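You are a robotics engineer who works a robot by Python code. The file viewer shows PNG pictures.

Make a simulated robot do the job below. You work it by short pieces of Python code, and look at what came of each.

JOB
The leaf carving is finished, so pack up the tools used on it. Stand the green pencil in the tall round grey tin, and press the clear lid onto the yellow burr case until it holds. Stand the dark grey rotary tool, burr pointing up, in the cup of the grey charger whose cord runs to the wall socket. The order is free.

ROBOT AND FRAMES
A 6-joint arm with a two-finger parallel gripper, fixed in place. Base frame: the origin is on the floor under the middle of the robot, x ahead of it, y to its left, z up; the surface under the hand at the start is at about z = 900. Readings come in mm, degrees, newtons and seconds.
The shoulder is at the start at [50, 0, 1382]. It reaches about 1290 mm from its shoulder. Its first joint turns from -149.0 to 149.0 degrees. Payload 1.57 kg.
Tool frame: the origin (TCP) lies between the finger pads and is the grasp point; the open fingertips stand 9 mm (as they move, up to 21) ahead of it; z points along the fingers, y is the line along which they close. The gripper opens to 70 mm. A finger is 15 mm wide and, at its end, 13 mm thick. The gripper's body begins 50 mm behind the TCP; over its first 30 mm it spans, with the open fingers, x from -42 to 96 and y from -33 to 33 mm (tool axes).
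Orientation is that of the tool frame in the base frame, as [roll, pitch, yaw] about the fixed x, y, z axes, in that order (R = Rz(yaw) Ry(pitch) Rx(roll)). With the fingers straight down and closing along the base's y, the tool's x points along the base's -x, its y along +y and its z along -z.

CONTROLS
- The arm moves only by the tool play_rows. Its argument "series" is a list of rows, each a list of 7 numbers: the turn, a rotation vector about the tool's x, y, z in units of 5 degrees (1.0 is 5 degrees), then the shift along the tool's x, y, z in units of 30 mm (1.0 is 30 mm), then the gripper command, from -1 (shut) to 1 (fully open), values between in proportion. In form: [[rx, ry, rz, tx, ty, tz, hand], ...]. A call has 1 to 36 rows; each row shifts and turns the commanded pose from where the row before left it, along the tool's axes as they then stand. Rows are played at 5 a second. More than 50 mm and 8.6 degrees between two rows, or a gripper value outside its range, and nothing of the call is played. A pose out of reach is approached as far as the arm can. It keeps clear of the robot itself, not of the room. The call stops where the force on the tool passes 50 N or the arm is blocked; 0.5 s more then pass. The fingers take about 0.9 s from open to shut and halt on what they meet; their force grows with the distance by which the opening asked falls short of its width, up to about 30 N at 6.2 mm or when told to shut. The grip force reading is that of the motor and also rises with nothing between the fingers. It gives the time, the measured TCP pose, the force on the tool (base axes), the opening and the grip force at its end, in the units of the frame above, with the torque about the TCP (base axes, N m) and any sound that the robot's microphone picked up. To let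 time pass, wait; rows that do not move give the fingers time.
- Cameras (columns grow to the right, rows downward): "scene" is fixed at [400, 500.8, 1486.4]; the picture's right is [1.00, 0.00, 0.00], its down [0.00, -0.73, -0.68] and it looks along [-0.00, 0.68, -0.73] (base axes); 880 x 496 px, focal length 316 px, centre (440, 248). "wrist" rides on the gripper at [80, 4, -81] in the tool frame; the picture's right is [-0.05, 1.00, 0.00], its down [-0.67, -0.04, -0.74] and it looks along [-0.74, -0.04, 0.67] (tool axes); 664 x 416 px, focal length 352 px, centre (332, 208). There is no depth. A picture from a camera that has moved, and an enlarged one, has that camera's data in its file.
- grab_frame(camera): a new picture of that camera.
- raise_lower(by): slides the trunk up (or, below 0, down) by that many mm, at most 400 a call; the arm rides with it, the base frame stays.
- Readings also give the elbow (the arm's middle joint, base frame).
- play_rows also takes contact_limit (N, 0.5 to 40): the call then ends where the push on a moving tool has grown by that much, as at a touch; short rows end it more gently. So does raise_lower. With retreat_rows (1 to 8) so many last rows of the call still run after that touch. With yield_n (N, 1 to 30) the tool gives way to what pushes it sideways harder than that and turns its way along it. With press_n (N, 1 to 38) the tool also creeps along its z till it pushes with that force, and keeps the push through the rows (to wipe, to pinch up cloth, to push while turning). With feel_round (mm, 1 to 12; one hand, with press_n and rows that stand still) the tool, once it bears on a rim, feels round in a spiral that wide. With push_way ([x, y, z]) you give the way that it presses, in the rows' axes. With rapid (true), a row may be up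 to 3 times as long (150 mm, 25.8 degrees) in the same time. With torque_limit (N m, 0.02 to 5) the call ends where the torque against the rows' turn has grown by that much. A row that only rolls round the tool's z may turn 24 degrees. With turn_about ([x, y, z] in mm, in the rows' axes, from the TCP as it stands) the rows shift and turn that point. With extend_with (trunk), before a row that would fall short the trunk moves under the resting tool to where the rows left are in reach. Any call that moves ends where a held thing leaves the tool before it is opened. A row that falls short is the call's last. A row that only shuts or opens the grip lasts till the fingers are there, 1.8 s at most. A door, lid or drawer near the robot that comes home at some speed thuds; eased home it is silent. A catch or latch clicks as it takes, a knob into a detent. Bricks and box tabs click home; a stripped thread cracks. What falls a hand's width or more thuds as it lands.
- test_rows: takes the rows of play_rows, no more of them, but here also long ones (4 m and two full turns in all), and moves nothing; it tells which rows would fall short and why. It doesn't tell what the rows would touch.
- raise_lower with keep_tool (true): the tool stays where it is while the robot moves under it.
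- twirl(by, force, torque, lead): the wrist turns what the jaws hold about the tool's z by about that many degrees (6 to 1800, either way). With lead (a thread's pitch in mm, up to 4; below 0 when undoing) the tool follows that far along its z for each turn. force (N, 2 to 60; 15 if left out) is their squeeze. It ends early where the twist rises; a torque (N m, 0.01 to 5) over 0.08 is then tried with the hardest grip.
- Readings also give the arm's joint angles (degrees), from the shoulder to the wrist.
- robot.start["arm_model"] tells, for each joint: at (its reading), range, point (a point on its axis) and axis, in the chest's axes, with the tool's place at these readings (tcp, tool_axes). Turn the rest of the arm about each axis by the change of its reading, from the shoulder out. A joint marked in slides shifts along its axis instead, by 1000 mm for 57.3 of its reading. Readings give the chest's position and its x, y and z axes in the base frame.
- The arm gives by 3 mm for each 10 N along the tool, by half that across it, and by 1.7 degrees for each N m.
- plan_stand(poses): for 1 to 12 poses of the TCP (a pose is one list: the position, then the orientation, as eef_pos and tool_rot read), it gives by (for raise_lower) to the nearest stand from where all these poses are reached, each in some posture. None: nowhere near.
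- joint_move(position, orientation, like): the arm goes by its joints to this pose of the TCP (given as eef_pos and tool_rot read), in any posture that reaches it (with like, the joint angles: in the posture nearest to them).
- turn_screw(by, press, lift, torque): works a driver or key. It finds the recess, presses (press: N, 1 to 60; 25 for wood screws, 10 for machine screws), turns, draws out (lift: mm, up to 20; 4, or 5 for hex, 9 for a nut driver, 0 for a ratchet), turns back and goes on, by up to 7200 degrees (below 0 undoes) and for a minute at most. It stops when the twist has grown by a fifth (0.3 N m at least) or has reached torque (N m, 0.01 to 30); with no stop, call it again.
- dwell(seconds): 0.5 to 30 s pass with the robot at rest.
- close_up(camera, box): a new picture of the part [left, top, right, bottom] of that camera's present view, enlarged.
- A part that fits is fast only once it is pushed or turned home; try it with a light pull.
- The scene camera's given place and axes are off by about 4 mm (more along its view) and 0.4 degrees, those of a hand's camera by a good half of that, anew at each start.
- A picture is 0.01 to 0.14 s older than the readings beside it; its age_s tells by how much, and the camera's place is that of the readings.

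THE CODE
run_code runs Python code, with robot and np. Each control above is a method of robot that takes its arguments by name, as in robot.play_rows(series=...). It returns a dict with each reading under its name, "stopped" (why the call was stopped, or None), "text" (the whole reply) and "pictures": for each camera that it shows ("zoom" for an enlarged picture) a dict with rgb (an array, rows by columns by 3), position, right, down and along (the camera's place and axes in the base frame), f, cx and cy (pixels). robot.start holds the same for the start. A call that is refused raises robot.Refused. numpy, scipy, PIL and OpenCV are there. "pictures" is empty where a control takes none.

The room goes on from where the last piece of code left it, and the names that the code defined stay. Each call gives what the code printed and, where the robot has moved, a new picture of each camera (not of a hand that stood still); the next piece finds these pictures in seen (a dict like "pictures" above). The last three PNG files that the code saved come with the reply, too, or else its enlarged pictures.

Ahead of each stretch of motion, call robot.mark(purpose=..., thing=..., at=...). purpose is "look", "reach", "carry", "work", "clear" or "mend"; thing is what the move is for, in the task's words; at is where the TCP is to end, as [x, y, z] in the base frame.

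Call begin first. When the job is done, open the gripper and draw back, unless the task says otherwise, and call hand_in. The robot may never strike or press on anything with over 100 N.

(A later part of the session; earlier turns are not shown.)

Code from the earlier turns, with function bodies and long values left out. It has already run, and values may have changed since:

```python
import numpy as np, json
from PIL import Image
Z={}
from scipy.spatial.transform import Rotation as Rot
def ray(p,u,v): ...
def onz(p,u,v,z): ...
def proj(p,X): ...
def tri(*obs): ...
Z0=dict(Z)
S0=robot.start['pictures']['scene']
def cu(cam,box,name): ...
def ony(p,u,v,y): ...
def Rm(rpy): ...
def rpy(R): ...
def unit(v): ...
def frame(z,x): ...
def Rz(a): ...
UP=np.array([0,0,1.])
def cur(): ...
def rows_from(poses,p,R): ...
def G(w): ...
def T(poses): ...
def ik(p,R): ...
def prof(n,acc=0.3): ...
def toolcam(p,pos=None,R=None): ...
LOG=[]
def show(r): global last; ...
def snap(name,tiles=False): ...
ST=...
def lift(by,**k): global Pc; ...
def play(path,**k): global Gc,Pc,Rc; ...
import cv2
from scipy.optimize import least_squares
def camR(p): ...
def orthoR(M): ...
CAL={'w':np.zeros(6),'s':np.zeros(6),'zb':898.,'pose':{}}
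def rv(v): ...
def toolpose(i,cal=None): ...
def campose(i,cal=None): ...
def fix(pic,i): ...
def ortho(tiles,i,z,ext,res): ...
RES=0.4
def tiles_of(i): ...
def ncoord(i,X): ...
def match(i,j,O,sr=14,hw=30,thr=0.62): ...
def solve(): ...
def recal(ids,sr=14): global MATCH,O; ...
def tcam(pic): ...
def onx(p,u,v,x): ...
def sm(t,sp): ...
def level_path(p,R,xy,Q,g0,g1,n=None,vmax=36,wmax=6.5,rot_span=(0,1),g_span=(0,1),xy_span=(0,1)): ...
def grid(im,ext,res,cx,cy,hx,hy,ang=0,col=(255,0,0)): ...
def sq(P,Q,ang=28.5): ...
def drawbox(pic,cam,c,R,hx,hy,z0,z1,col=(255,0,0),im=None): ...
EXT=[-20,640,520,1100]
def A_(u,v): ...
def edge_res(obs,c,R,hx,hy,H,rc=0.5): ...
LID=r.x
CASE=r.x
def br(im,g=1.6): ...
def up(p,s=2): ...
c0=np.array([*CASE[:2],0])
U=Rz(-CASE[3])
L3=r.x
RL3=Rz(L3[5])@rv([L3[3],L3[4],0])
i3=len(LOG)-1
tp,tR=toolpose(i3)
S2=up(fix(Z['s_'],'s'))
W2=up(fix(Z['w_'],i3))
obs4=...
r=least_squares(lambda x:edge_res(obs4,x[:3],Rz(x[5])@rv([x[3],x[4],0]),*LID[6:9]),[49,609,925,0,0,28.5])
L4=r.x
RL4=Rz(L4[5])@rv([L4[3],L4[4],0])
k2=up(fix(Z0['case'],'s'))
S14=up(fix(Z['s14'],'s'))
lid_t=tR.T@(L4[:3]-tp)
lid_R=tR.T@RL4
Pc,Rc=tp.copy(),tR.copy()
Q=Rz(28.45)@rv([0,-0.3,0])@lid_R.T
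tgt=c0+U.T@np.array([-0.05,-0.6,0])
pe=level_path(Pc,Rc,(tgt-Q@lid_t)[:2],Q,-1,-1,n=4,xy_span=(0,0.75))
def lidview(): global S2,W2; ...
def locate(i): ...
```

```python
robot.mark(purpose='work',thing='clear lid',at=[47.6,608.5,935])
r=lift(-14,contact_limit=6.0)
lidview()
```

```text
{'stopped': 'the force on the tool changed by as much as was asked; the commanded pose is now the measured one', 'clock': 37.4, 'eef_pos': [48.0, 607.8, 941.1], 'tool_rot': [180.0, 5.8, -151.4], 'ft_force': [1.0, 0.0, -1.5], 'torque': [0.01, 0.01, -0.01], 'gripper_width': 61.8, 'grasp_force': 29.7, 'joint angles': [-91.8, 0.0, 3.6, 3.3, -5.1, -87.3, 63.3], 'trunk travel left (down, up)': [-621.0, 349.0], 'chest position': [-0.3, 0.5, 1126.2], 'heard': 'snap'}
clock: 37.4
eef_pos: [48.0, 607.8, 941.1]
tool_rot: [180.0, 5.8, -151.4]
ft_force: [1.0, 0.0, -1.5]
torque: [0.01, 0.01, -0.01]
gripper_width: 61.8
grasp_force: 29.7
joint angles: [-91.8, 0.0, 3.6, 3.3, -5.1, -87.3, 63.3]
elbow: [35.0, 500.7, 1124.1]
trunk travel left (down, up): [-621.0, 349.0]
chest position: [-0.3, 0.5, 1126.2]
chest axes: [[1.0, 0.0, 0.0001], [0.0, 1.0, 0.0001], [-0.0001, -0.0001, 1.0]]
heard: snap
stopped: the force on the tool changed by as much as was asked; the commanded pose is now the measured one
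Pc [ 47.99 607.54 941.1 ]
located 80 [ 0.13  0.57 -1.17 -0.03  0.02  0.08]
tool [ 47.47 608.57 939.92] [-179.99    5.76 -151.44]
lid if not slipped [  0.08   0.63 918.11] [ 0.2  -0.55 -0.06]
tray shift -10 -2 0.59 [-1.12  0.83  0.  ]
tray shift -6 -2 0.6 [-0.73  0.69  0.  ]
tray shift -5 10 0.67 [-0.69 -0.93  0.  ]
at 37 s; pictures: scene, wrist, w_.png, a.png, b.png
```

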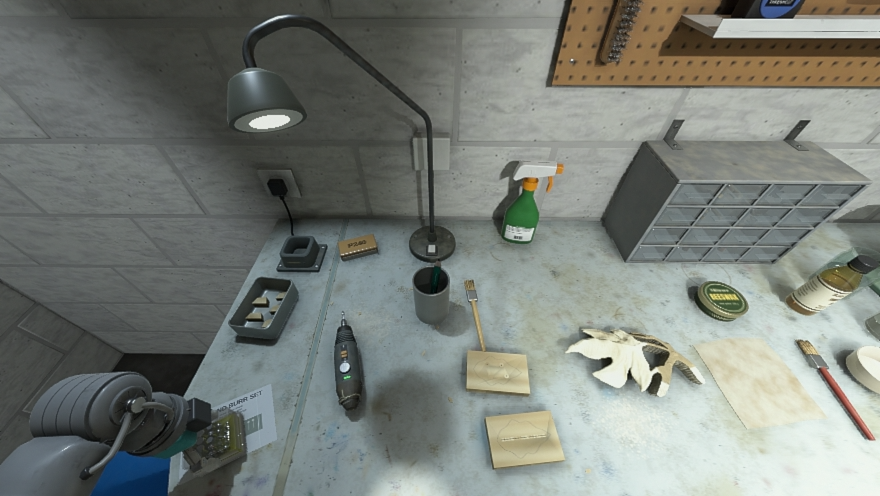

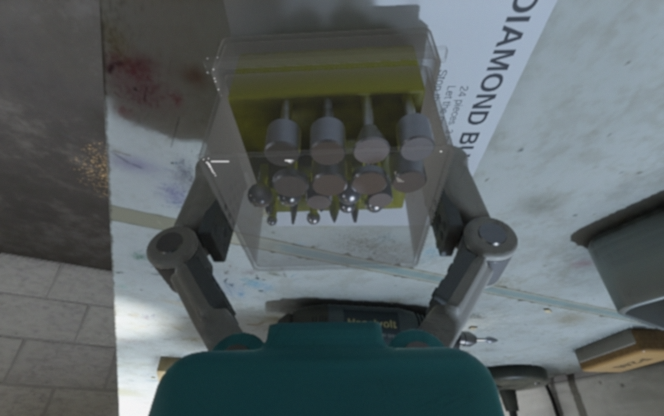

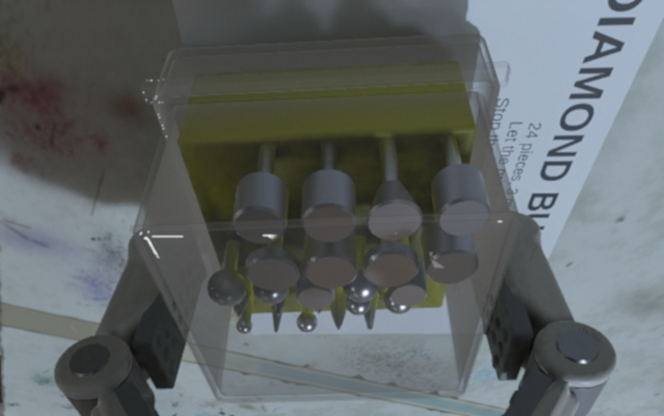

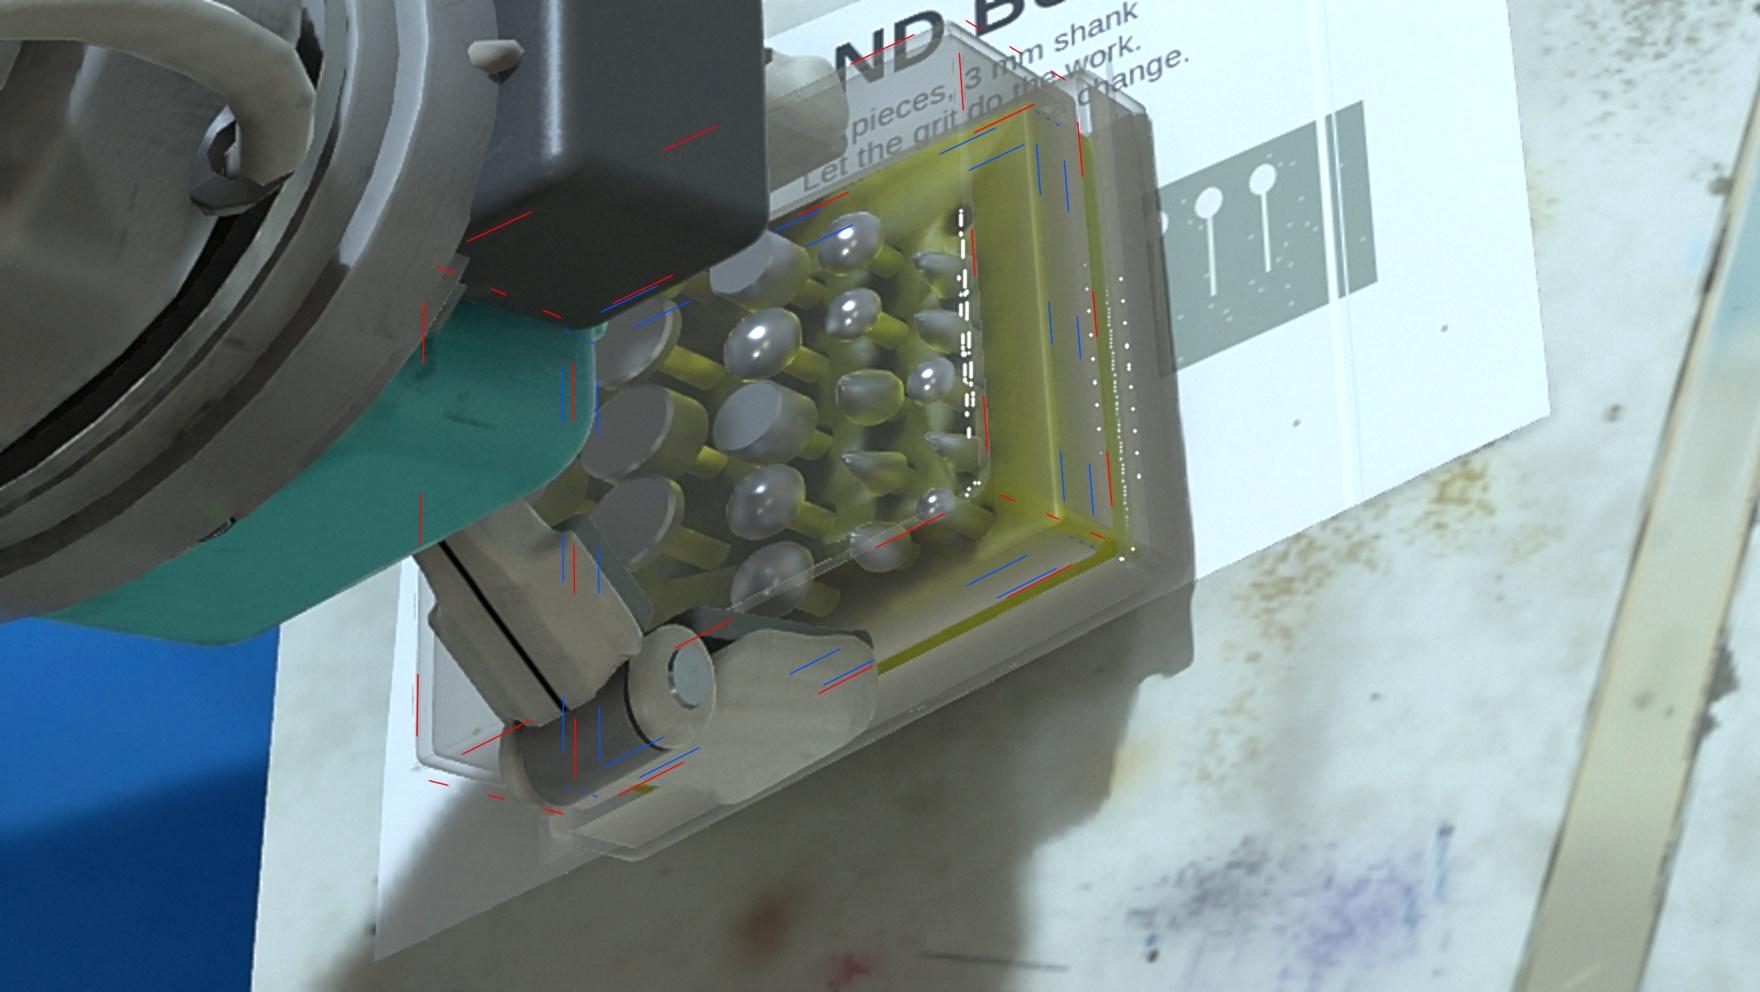

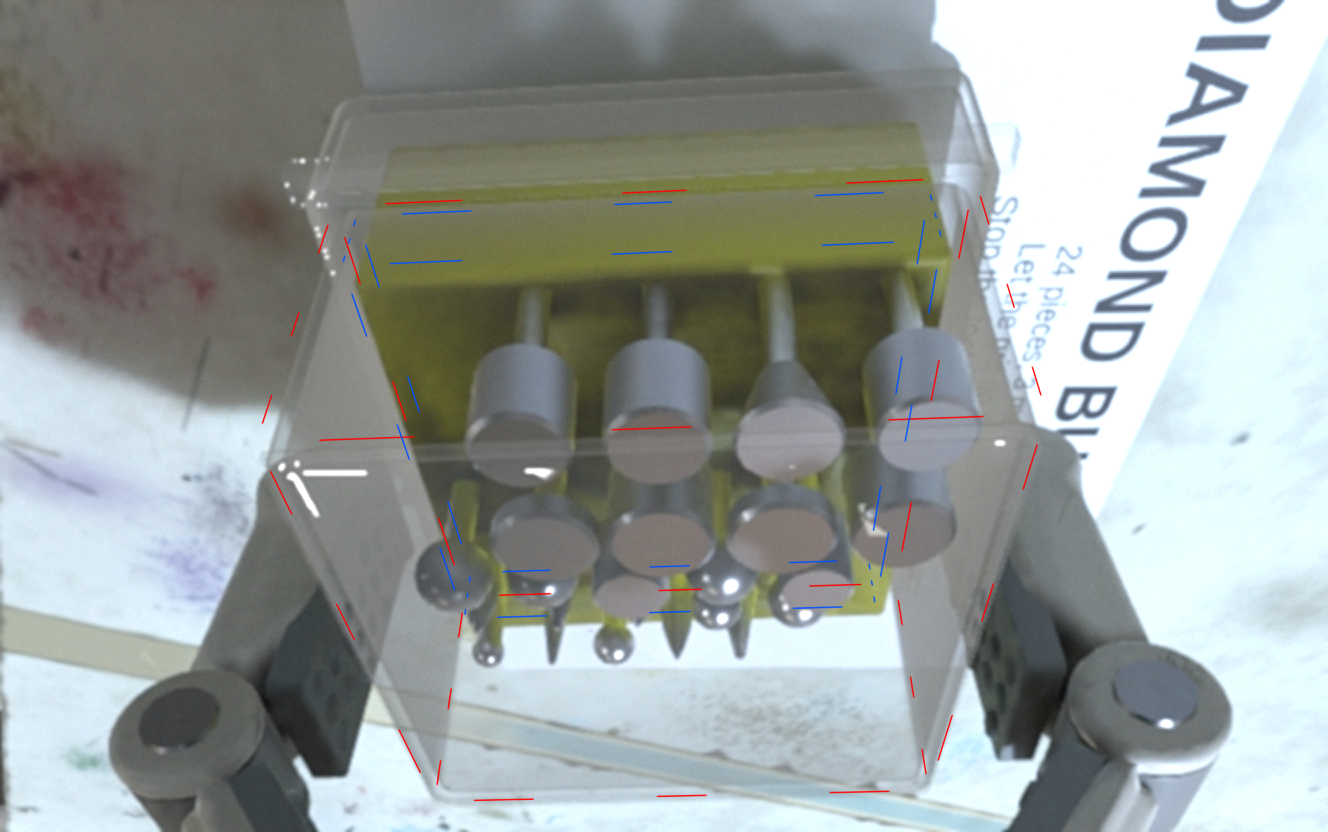

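```python
r=robot.dwell(seconds=0.6);show(r)
cu('wrist',[200,25,300,125],'q1');cu('wrist',[360,15,460,115],'q2');cu('scene',[222,440,256,466],'q3')
for n in('q1','q2','q3'): Image.fromarray(up(Z[n])['rgb']).save(n+'.png')
print(U@(tri((S2,1028,103),(W2,886,612))[0]-c0),U@(tri((S2,931,380),(W2,614,644))[0]-c0),U@(tri((S2,936,506),(W2,487,650))[0]-c0),U@(tri((S2,773,578),(W2,453,574))[0]-c0))
```

```text
{'stopped': None, 'clock': 38.0, 'eef_pos': [48.0, 608.2, 941.0], 'tool_rot': [180.0, 5.8, -151.4], 'ft_force': [0.6, 0.7, -0.8], 'mean force': [0.01, 0.17, -1.4], 'torque': [0.01, -0.01, 0.03], 'gripper_width': 61.8, 'grasp_force': 29.5, 'joint angles': [-91.8, 0.0, 3.6, 3.3, -5.1, -87.3, 63.3], 'trunk travel left (down, up)': [-621.0, 349.0], 'chest position': [-0.3, 0.8, 1126.4]}
[ 28.04  28.52 925.51] [ 18.72  -6.91 935.95] [ 18.58 -22.66 936.35] [  1.02 -22.67 938.31]
at 38 s; pictures: scene, wrist, q1.png, q2.png, q3.png
```

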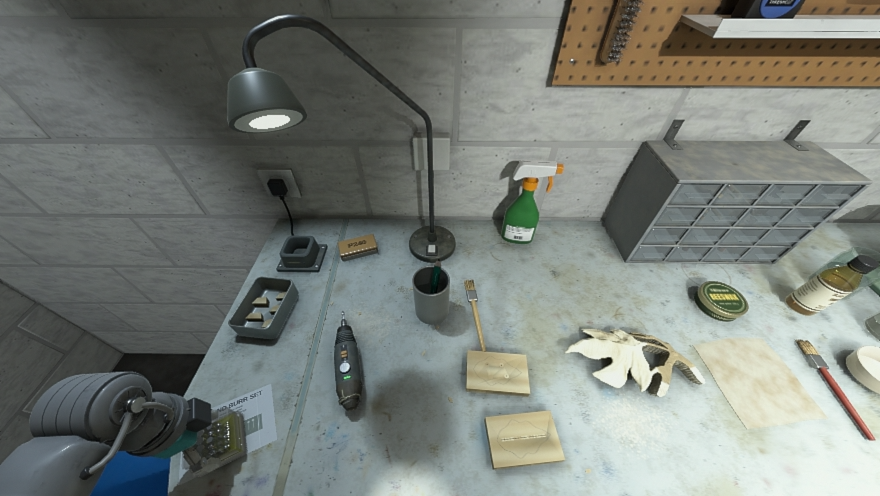

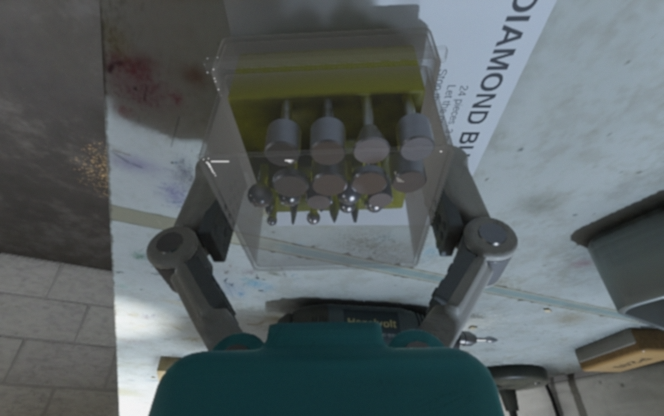

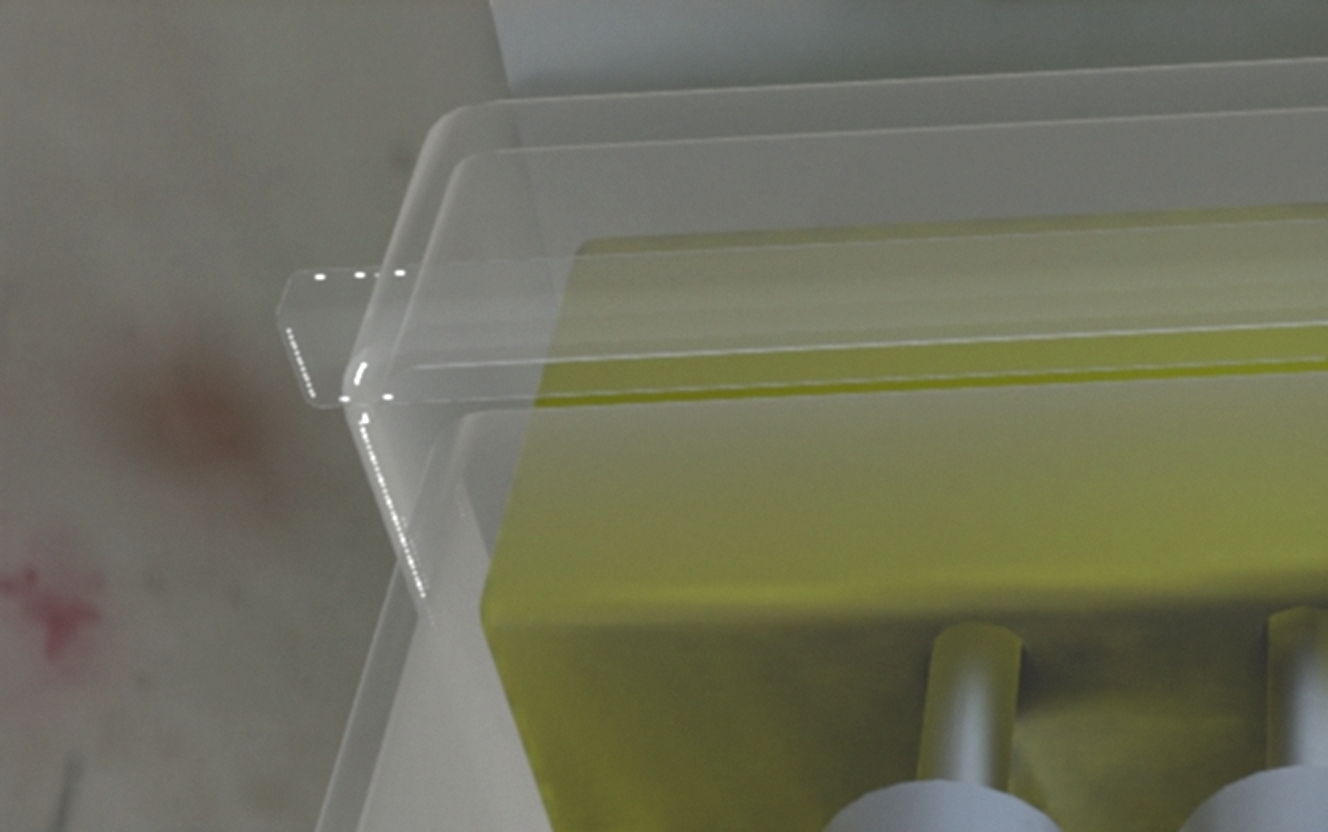

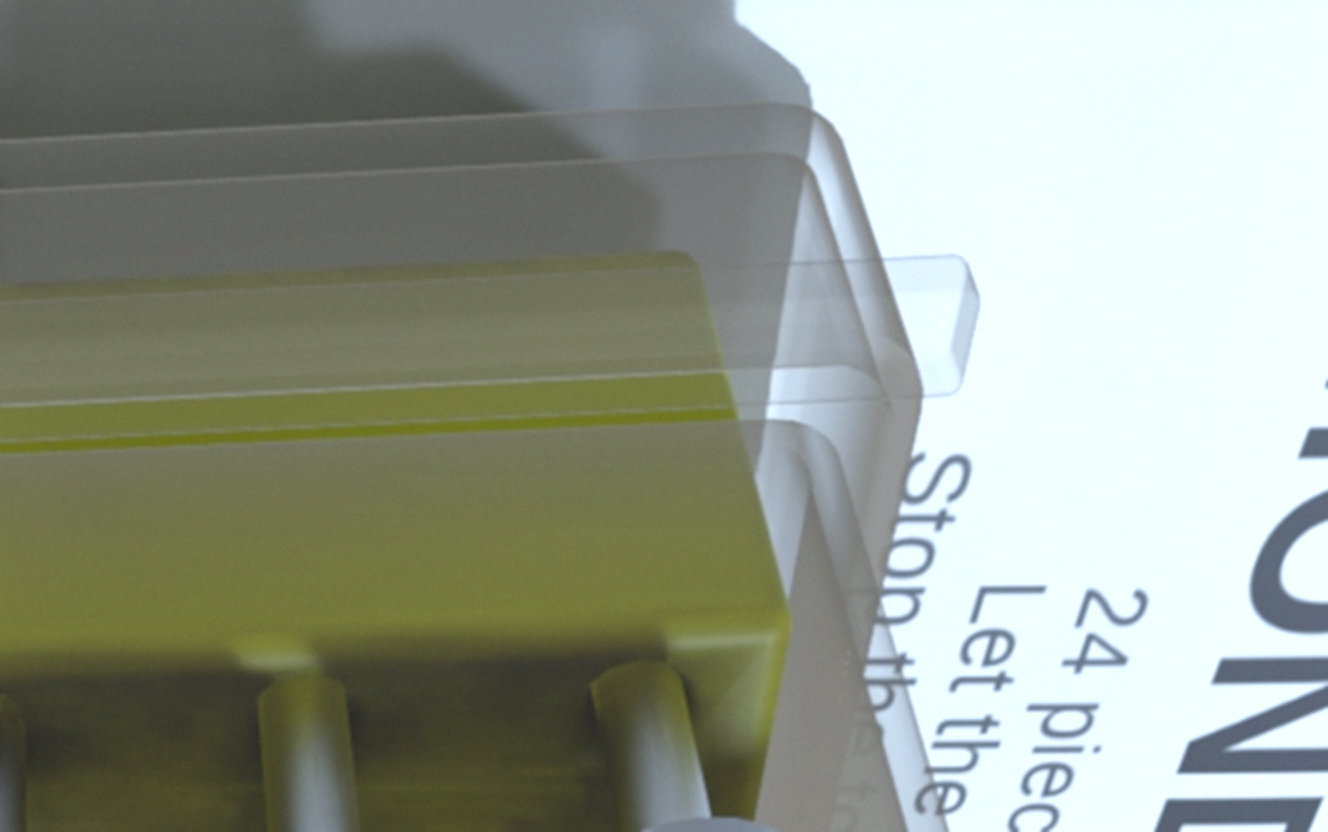

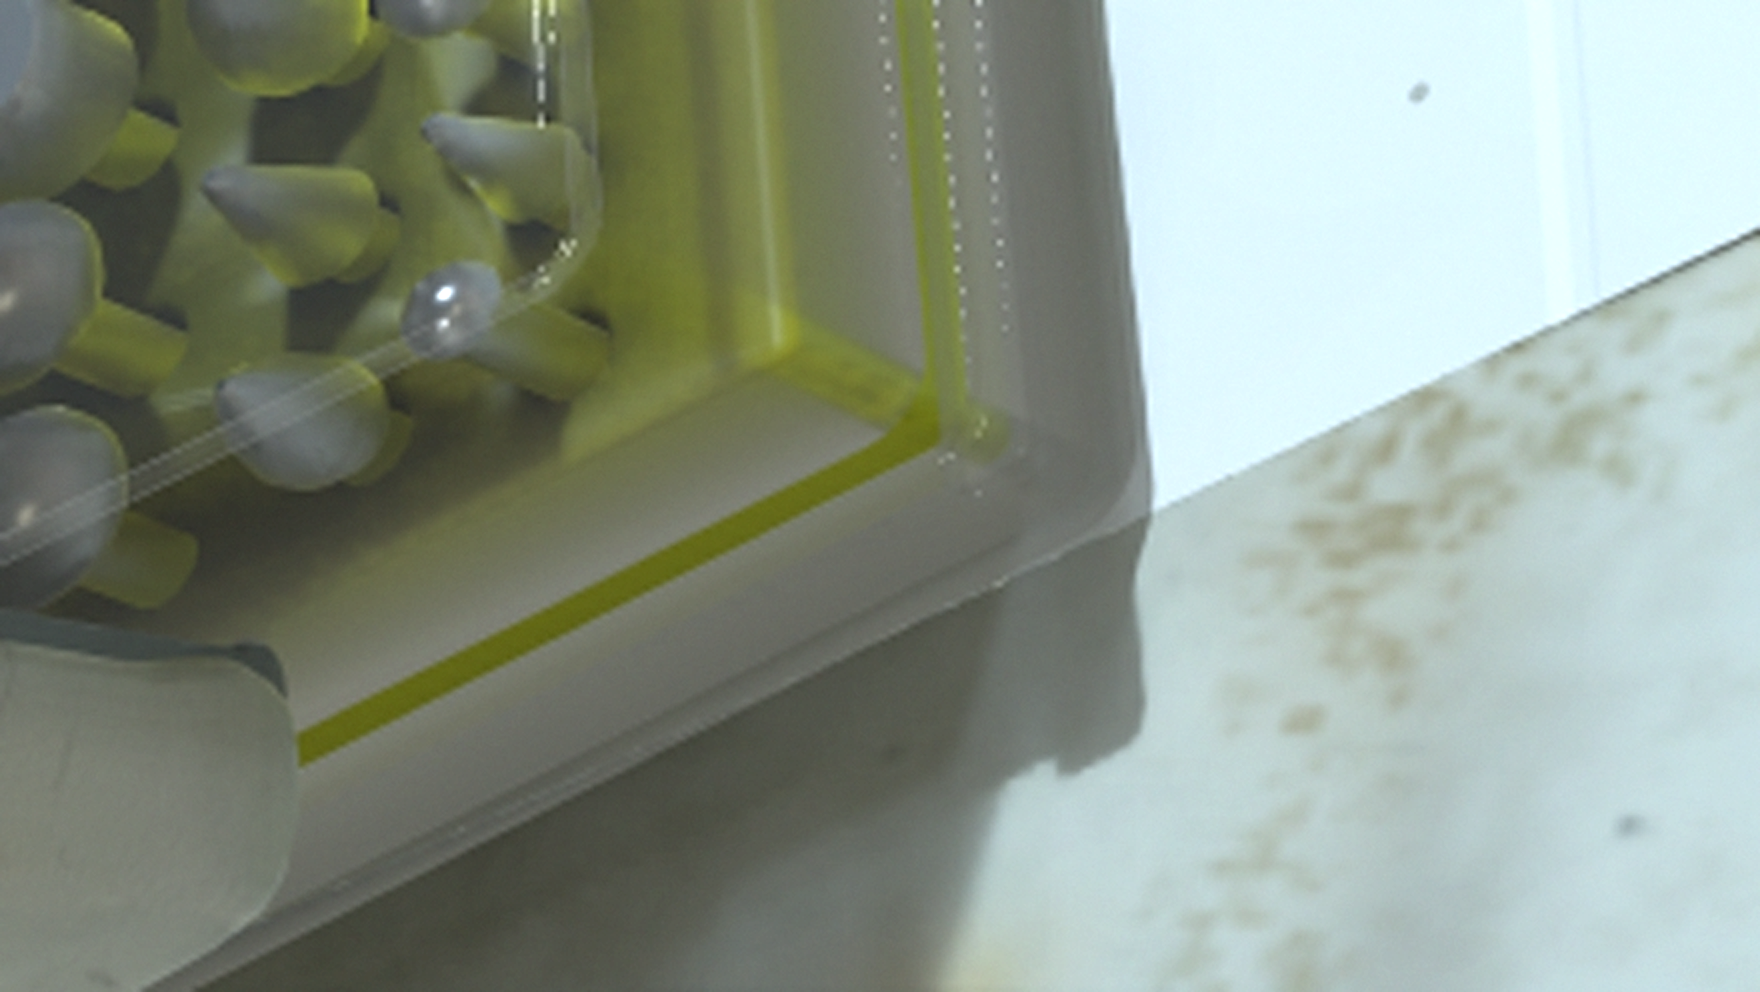

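```python
Wprev=W2;Sprev=S2
r=lift(-7.5,contact_limit=22.0)
lidview()
```

```text
{'stopped': 'the force on the tool changed by as much as was asked; the commanded pose is now the measured one', 'clock': 39.1, 'eef_pos': [48.6, 608.3, 937.4], 'tool_rot': [180.0, 5.8, -151.4], 'ft_force': [0.0, -0.4, 1.1], 'torque': [0.03, -0.07, 0.01], 'gripper_width': 61.8, 'grasp_force': 29.1, 'joint angles': [-91.7, 0.0, 3.6, 3.2, -5.1, -87.3, 63.2], 'trunk travel left (down, up)': [-618.0, 352.0], 'chest position': [-1.6, 0.3, 1123.3]}
clock: 39.1
eef_pos: [48.6, 608.3, 937.4]
tool_rot: [180.0, 5.8, -151.4]
ft_force: [0.0, -0.4, 1.1]
torque: [0.03, -0.07, 0.01]
gripper_width: 61.8
grasp_force: 29.1
joint angles: [-91.7, 0.0, 3.6, 3.2, -5.1, -87.3, 63.2]
elbow: [37.0, 501.1, 1119.8]
trunk travel left (down, up): [-618.0, 352.0]
chest position: [-1.6, 0.3, 1123.3]
chest axes: [[1.0, 0.0, 0.0001], [0.0, 1.0, 0.0001], [-0.0001, -0.0001, 1.0]]
stopped: the force on the tool changed by as much as was asked; the commanded pose is now the measured one
Pc [ 47.99 607.54 937.4 ]
located 94 [-0.01  0.1  -0.5   0.    0.12 -0.  ]
tool [ 48.06 608.14 937.6 ] [-180.      5.83 -151.46]
lid if not slipped [  0.42  -0.02 915.79] [ 0.2  -0.61 -0.08]
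tray shift -1 2 0.62 [-0.11 -0.17  0.  ]
tray shift 1 2 0.7 [ 0.1  -0.35  0.  ]
tray shift 1 2 0.84 [ 0.1  -0.31  0.  ]
at 40 s; pictures: scene, wrist, w_.png, a.png, b.png
```

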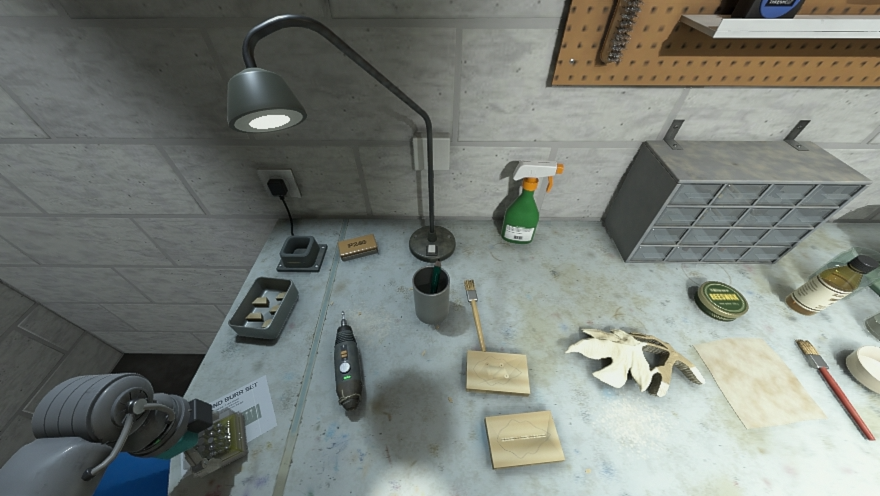

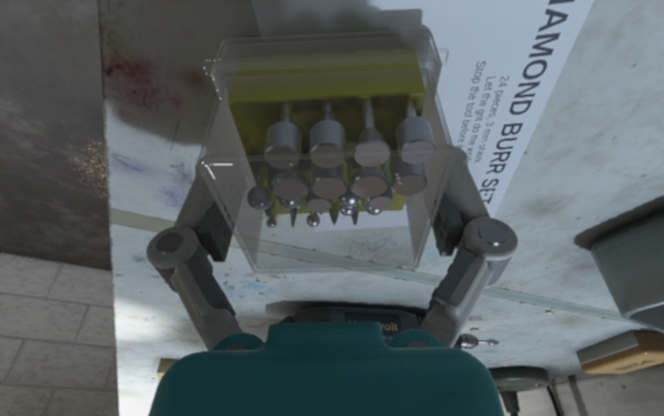

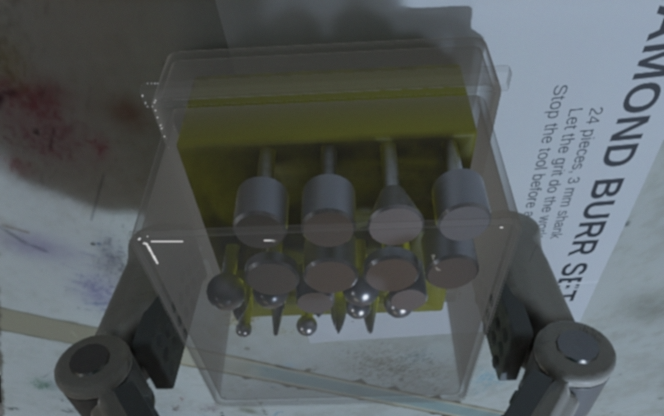

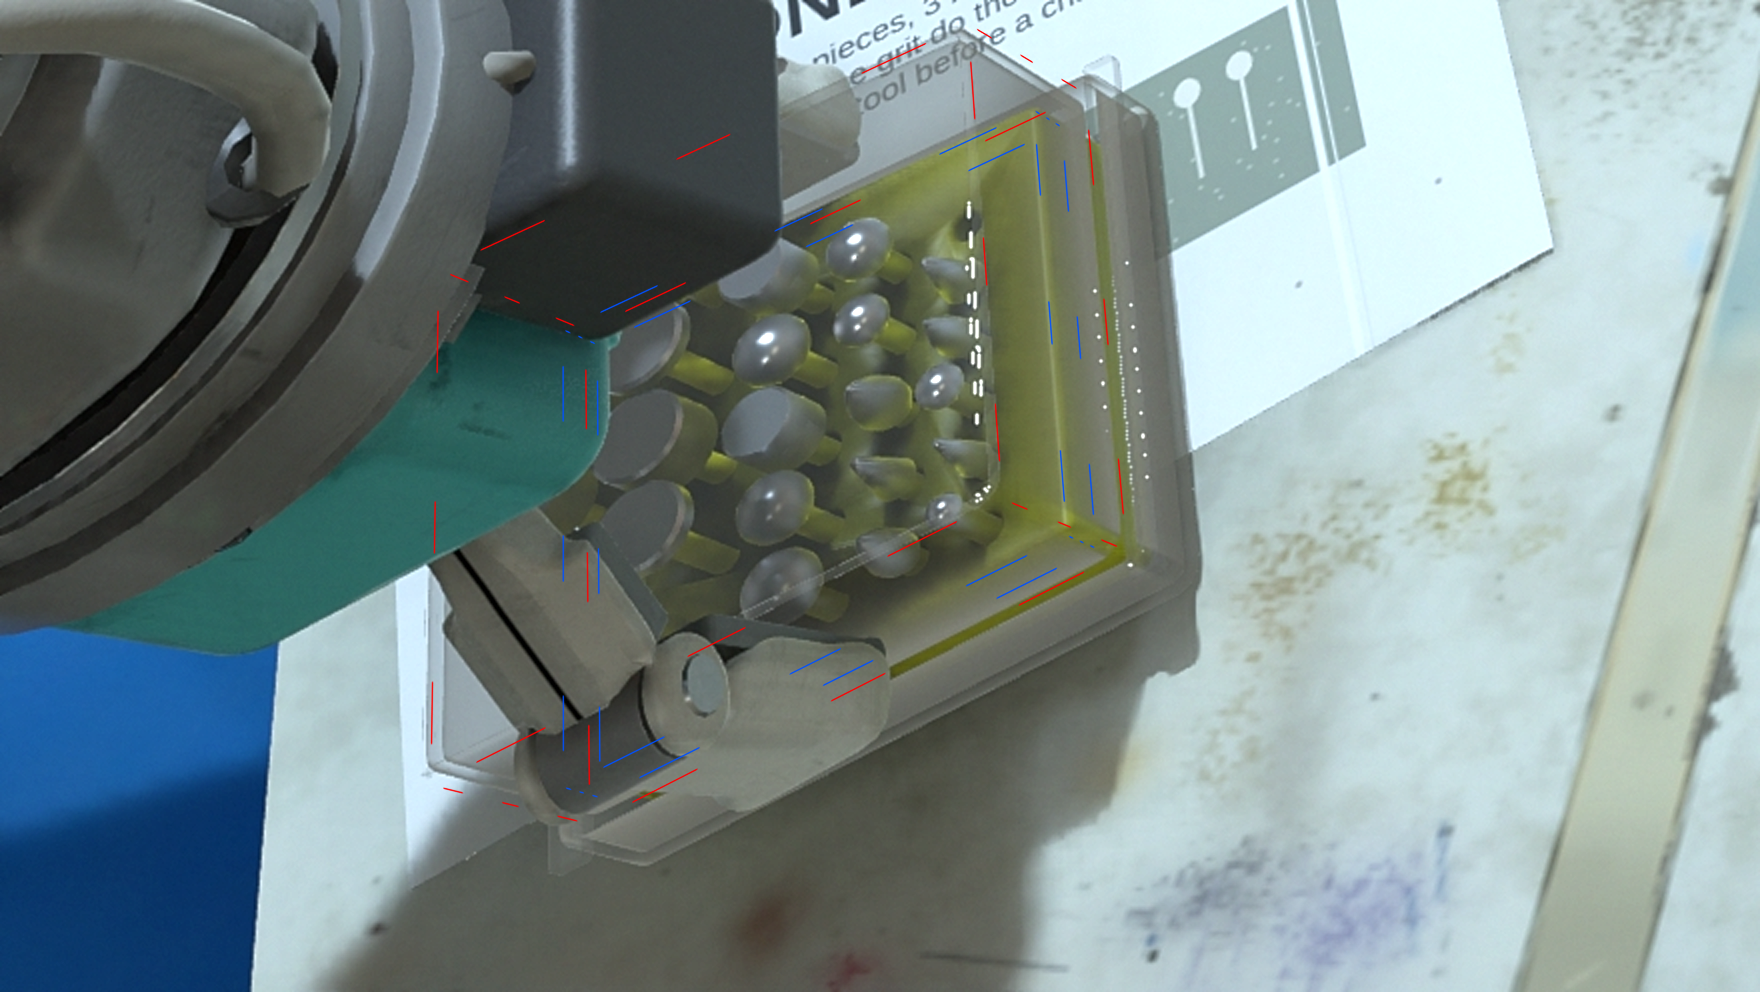

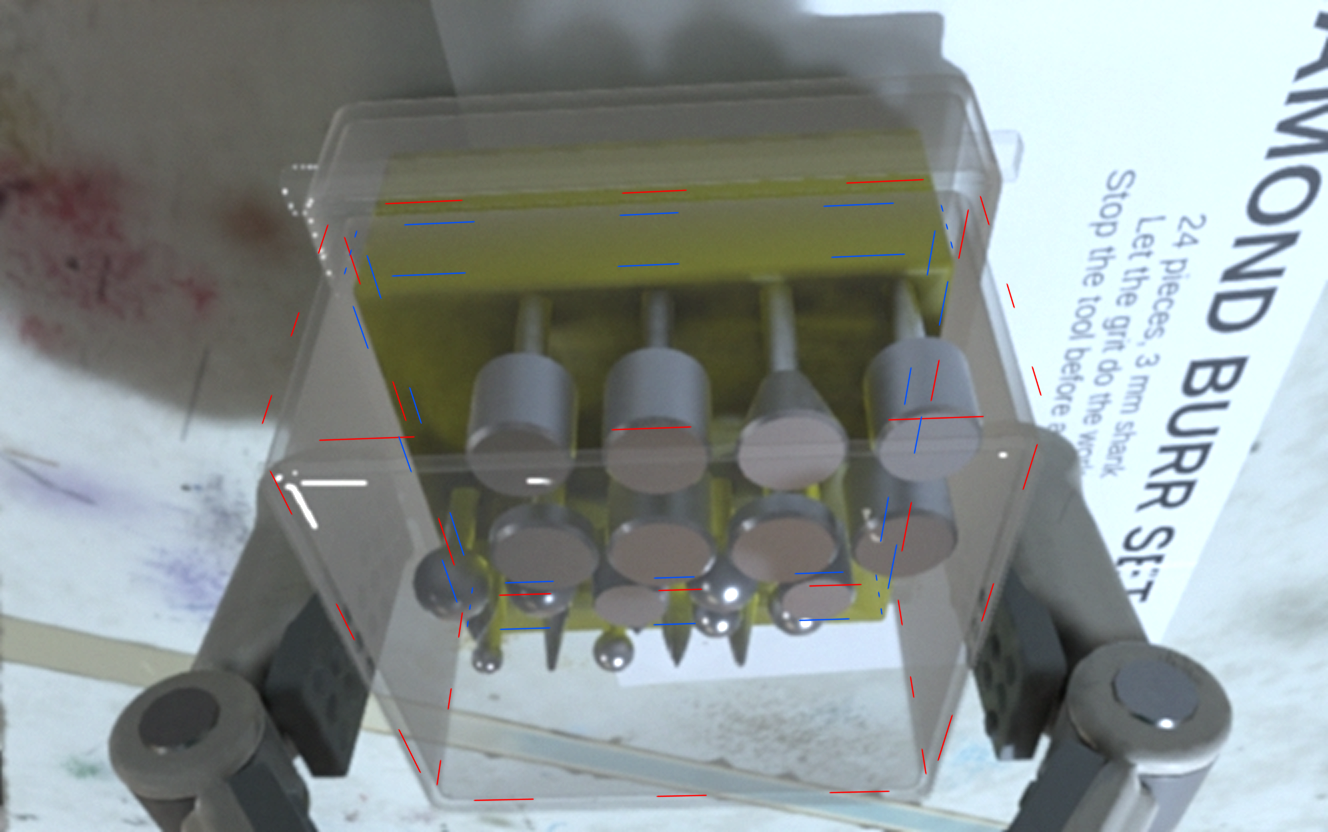

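```python
ro=fix(Z0['rot'],'s');wr=fix(Z0['wrot'],0);pz=fix(Z0['pen'],'s');wp=fix(Z0['wpen'],0)
w16=fix(LOG[16]['wt'][7],16);w16b=fix(LOG[16]['wt'][8],16)
tipR=tri((ro,421,24),(wr,628,70),(w16b,153,125));print('tip',tipR)
print('dial',tri((ro,428,268),(wr,217,248)),'led',tri((ro,439,313),(wr,169,257)),'I',tri((ro,423,177),(wr,347,197)),'0',tri((ro,428,234),(wr,268,221)))
print('contacts',[onz(pz,*q,921) for q in[(286,196),(314,188)]])
E=[160,300,640,860]
ims=[ortho(tl,i,921.5,E,0.25)[0] for tl,i in [([Z0['rot']],'s'),([Z0['wrot']],0),(LOG[1]['wt'],1)]]
Image.fromarray(br(np.hstack(ims),1.4)).save('a.png')
Image.fromarray(br(np.vstack([np.hstack([LOG[1]['wt'][4]['rgb'],LOG[1]['wt'][5]['rgb']]),np.hstack([LOG[14]['wt'][4]['rgb'][-100:],LOG[14]['wt'][5]['rgb'][-100:]]),np.hstack([LOG[14]['wt'][7]['rgb'],LOG[14]['wt'][8]['rgb']])]),1.5)).save('b.png')
cu('scene',[268,228,338,278],'chg2');Image.fromarray(br(up(Z['chg2'])['rgb'],1.3)).save('c.png')
print('leaflet corner',onz(k2,1466,424,899.8),onz(k2,1553,248,899.8),onz(k2,282,974,899.8),onz(k2,412,888,899.8))
```

```text
tip (array([194.96, 844.98, 920.87]), [0.2, 0.3, 0.1])
dial (array([232.76, 715.83, 950.14]), [0.1, 0.1]) led (array([238.9 , 700.84, 943.37]), [0.0, 0.0]) I (array([220.46, 757.  , 944.09]), [0.0, 0.0]) 0 (array([227.69, 732.68, 943.45]), [0.0, 0.0])
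contacts [array([247.92, 655.06, 921.  ]), array([253.68, 656.73, 921.  ])]
leaflet corner [121.97 614.91 899.8 ] [126.08 636.36 899.8 ] [ -3.56 553.6  899.8 ] [  7.77 562.46 899.8 ]
at 40 s; pictures: b.png, chg2.png, c.png
```

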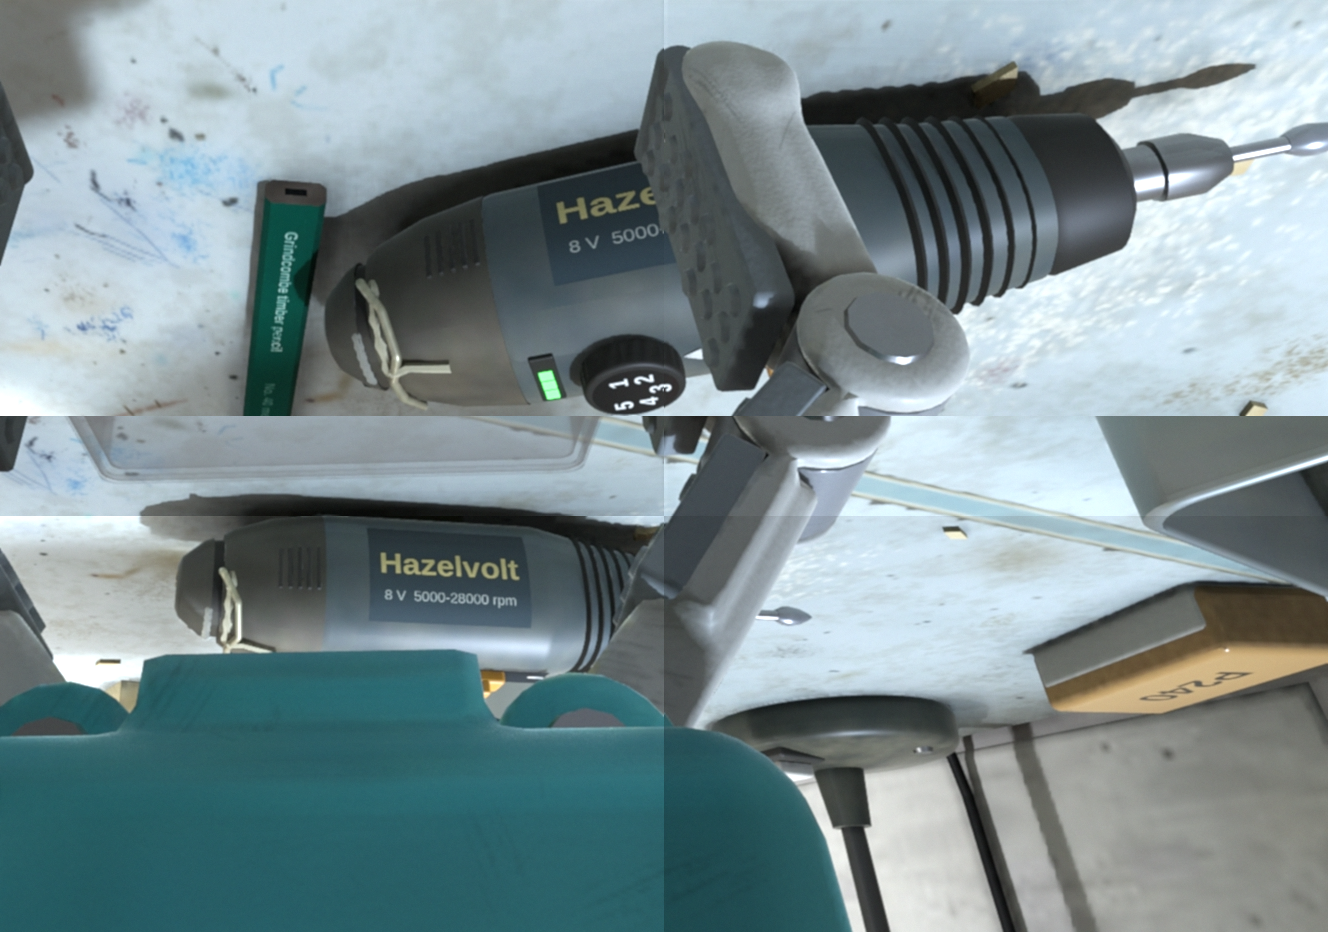

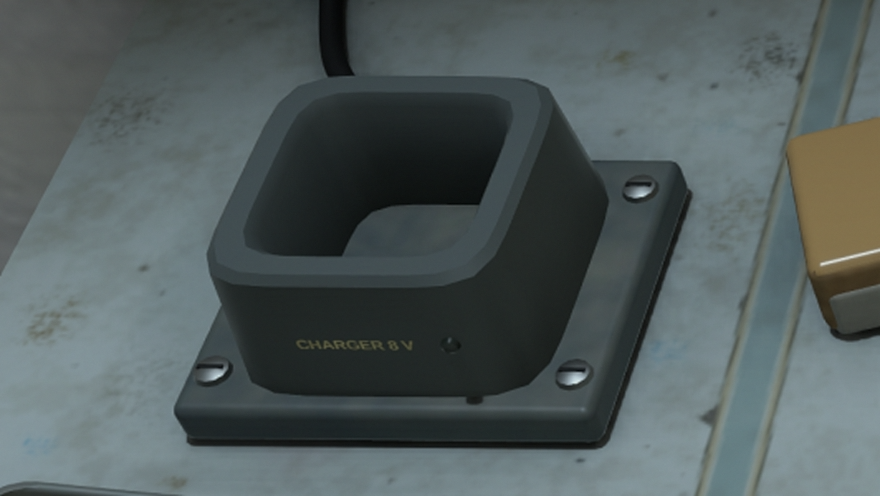

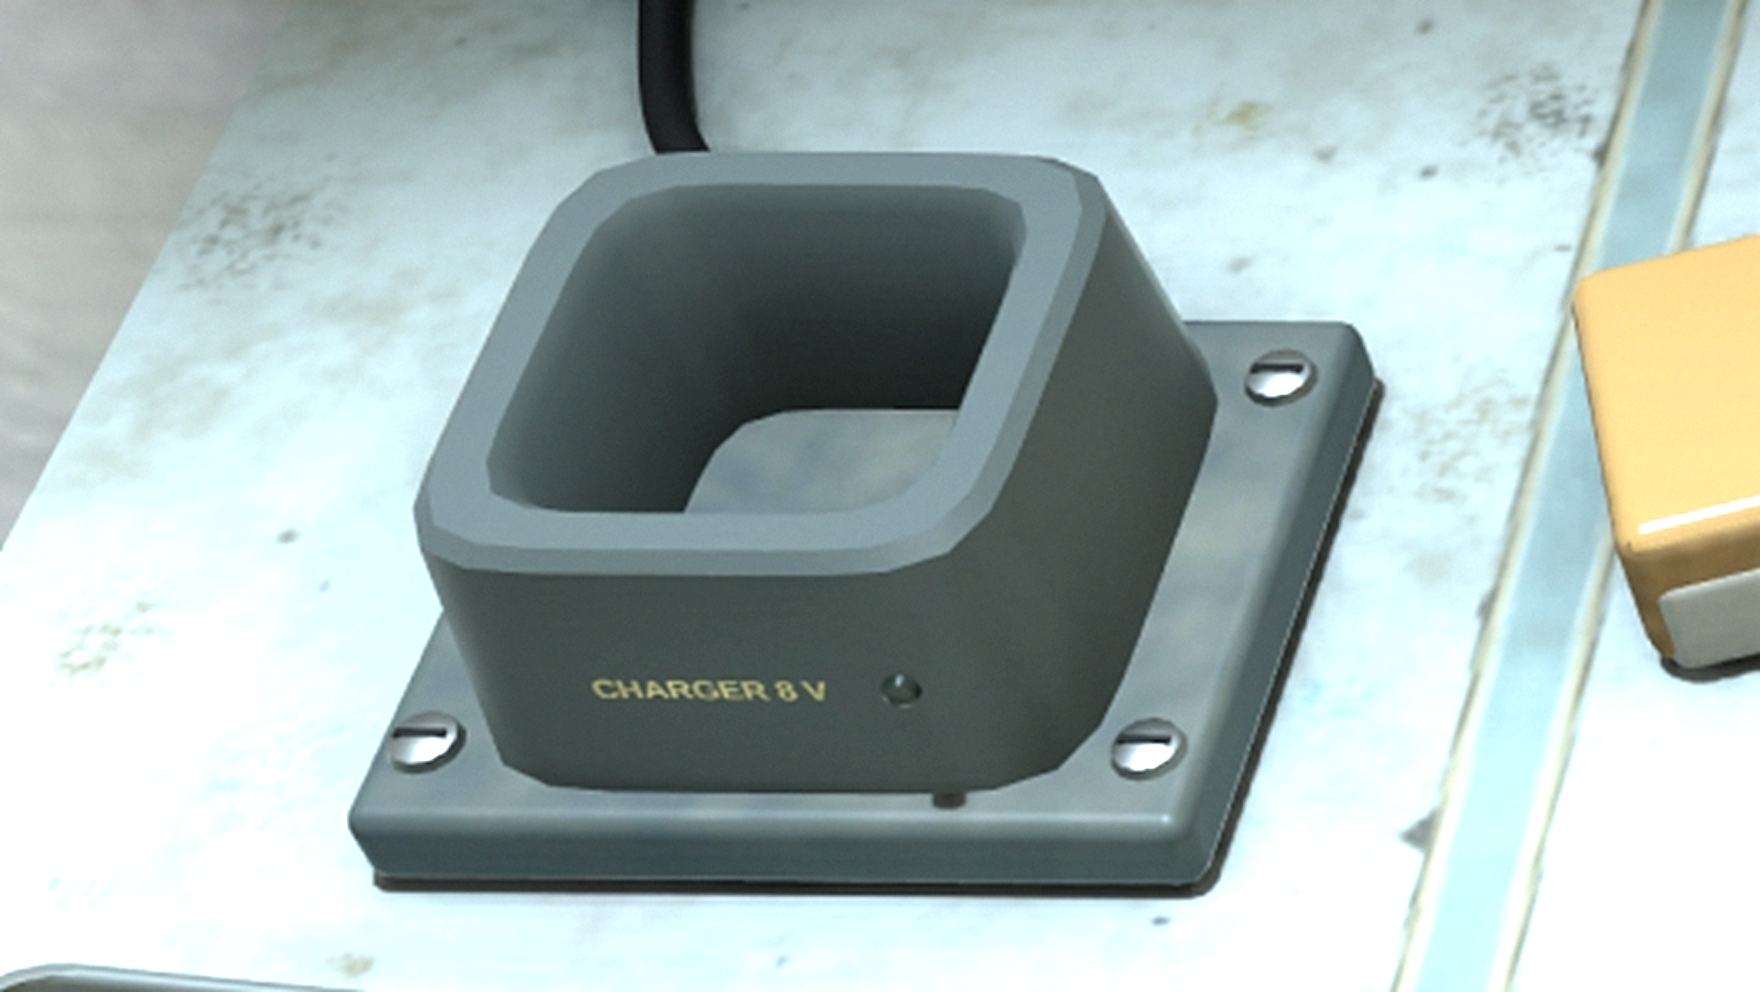

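```python
C2=up(fix(Z['chg2'],'s'));zb=CAL['zb']
pl=[onz(C2,*q,zb) for q in[(374,878),(1203,886),(1380,372)]];print(pl,(pl[0]+pl[2])/2)
for z in(908,910,912):
    sc=[onz(C2,*q,z+1) for q in[(424,741),(1147,746),(1279,376)]];print(z,'screws',(sc[0]+sc[2])/2,'cup foot',onz(C2,780,791,z),onz(C2,1160,590,z),'floor',onz(C2,880,409,z),onz(C2,686,508,z))
for z in(946,949,952,955):
    P=[onz(C2,*q,z) for q in[(700,513),(830,185),(533,330),(982,350)]];print(z,'inner y',P[0][1],P[1][1],'x',P[2][0],P[3][0],'c',(P[2][0]+P[3][0])/2,(P[0][1]+P[1][1])/2,'outer',onz(C2,700,575,z-2)[1],onz(C2,1050,370,z-2)[0])
print('tray corner',tri((fix(S0,'s'),273,333),(fix(LOG[14]['wt'][8],14),495,10)))
n_=unit([194.96-250.8,844.98-657,0]);print(np.degrees(np.arctan2(n_[1],n_[0])))
buttR=np.array([250.8,657,921.5])
for thd in(12,15,18):
    th=np.radians(thd);Rr_=frame(-UP*np.cos(th)-n_*np.sin(th),n_)
    print(thd,'pick',ik(buttR+92*n_,Rr_)[0])
    for psi in(93,96,100,106):
        az=np.array([np.cos(np.radians(psi)),np.sin(np.radians(psi)),0]);Rq=frame(az*np.cos(th)-UP*np.sin(th),UP)
        print('   place',psi,ik(np.array([62,995,1002.]),Rq)[0])
Image.fromarray(br(np.hstack(ims),1.4)).save('a.png')
```

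```text
[array([  9.69, 960.12, 899.82]), array([108.78, 960.04, 899.82]), array([ 108.94, 1043.51,  899.82])] [  59.31 1001.82  899.82]
908 screws [  57.58 1003.97  909.  ] cup foot [ 58.65 967.37 908.  ] [ 95.17 999.38 908.  ] floor [  51.77 1028.93  908.  ] [  32.83 1012.09  908.  ]
910 screws [  58.76 1002.24  911.  ] cup foot [ 59.82 965.76 910.  ] [ 96.21 997.66 910.  ] floor [  52.97 1027.11  910.  ] [  34.09 1010.33  910.  ]
912 screws [  59.94 1000.5   913.  ] cup foot [ 60.99 964.15 912.  ] [ 97.26 995.94 912.  ] floor [  54.16 1025.29  912.  ] [  35.35 1008.56  912.  ]
946 inner y 977.8533602419313 1031.0281399480818 x 29.412627378632692 83.6692310892758 c 56.540929233954245 1004.4407500950066 outer 970.1189784756793 91.51435101817555
949 inner y 975.2141454644984 1028.0950952907015 x 31.454321789907283 85.41111774501786 c 58.43271976746257 1001.6546203775999 outer 967.532031721746 93.20665345355849
952 inner y 972.5749306870653 1025.1620506333213 x 33.49601620118182 87.15300440075987 c 60.32451030097084 998.8684906601933 outer 964.9450849678125 94.89895588894149
955 inner y 969.9357159096321 1022.229005975941 x 35.53771061245641 88.89489105650193 c 62.21630083447917 996.0823609427866 outer 962.3581382138791 96.59125832432443
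tray corner (array([ 72.76, 789.48, 940.74]), [8.0, 8.0])
106.54420357412604
12 pick [ -78.19  799.2  1103.53   -5.76 -100.54  151.11]
   place 93 [ -88.48  813.5  1040.69   20.33  -12.81  159.2 ]
   place 96 [ -87.82  814.56 1040.69   33.81  -14.49  145.33]
   place 100 [ -86.94  816.9  1040.69   46.75  -17.67  131.87]
   place 106 [ -85.66  822.37 1040.69   58.55  -23.48  119.29]
15 pick [ -78.51  807.55 1101.26   -7.18 -103.21  151.13]
   place 93 [ -88.5   815.77 1050.17   16.33  -15.65  163.07]
   place 96 [ -87.84  816.81 1050.17   27.91  -17.03  151.01]
   place 100 [ -86.98  819.11 1050.17   40.07  -19.77  138.21]
   place 106 [ -85.72  824.51 1050.17   52.3   -25.04  125.01]
18 pick [ -78.82  815.81 1098.49   -8.6  -105.87  151.07]
   place 93 [ -88.51  818.53 1059.51   13.54  -18.53  165.75]
   place 96 [ -87.87  819.55 1059.51   23.53  -19.7   155.18]
   place 100 [ -87.02  821.81 1059.51   34.66  -22.07  143.28]
   place 106 [ -85.79  827.1  1059.51   46.76  -26.81  130.  ]
at 40 s; pictures: a.png
```

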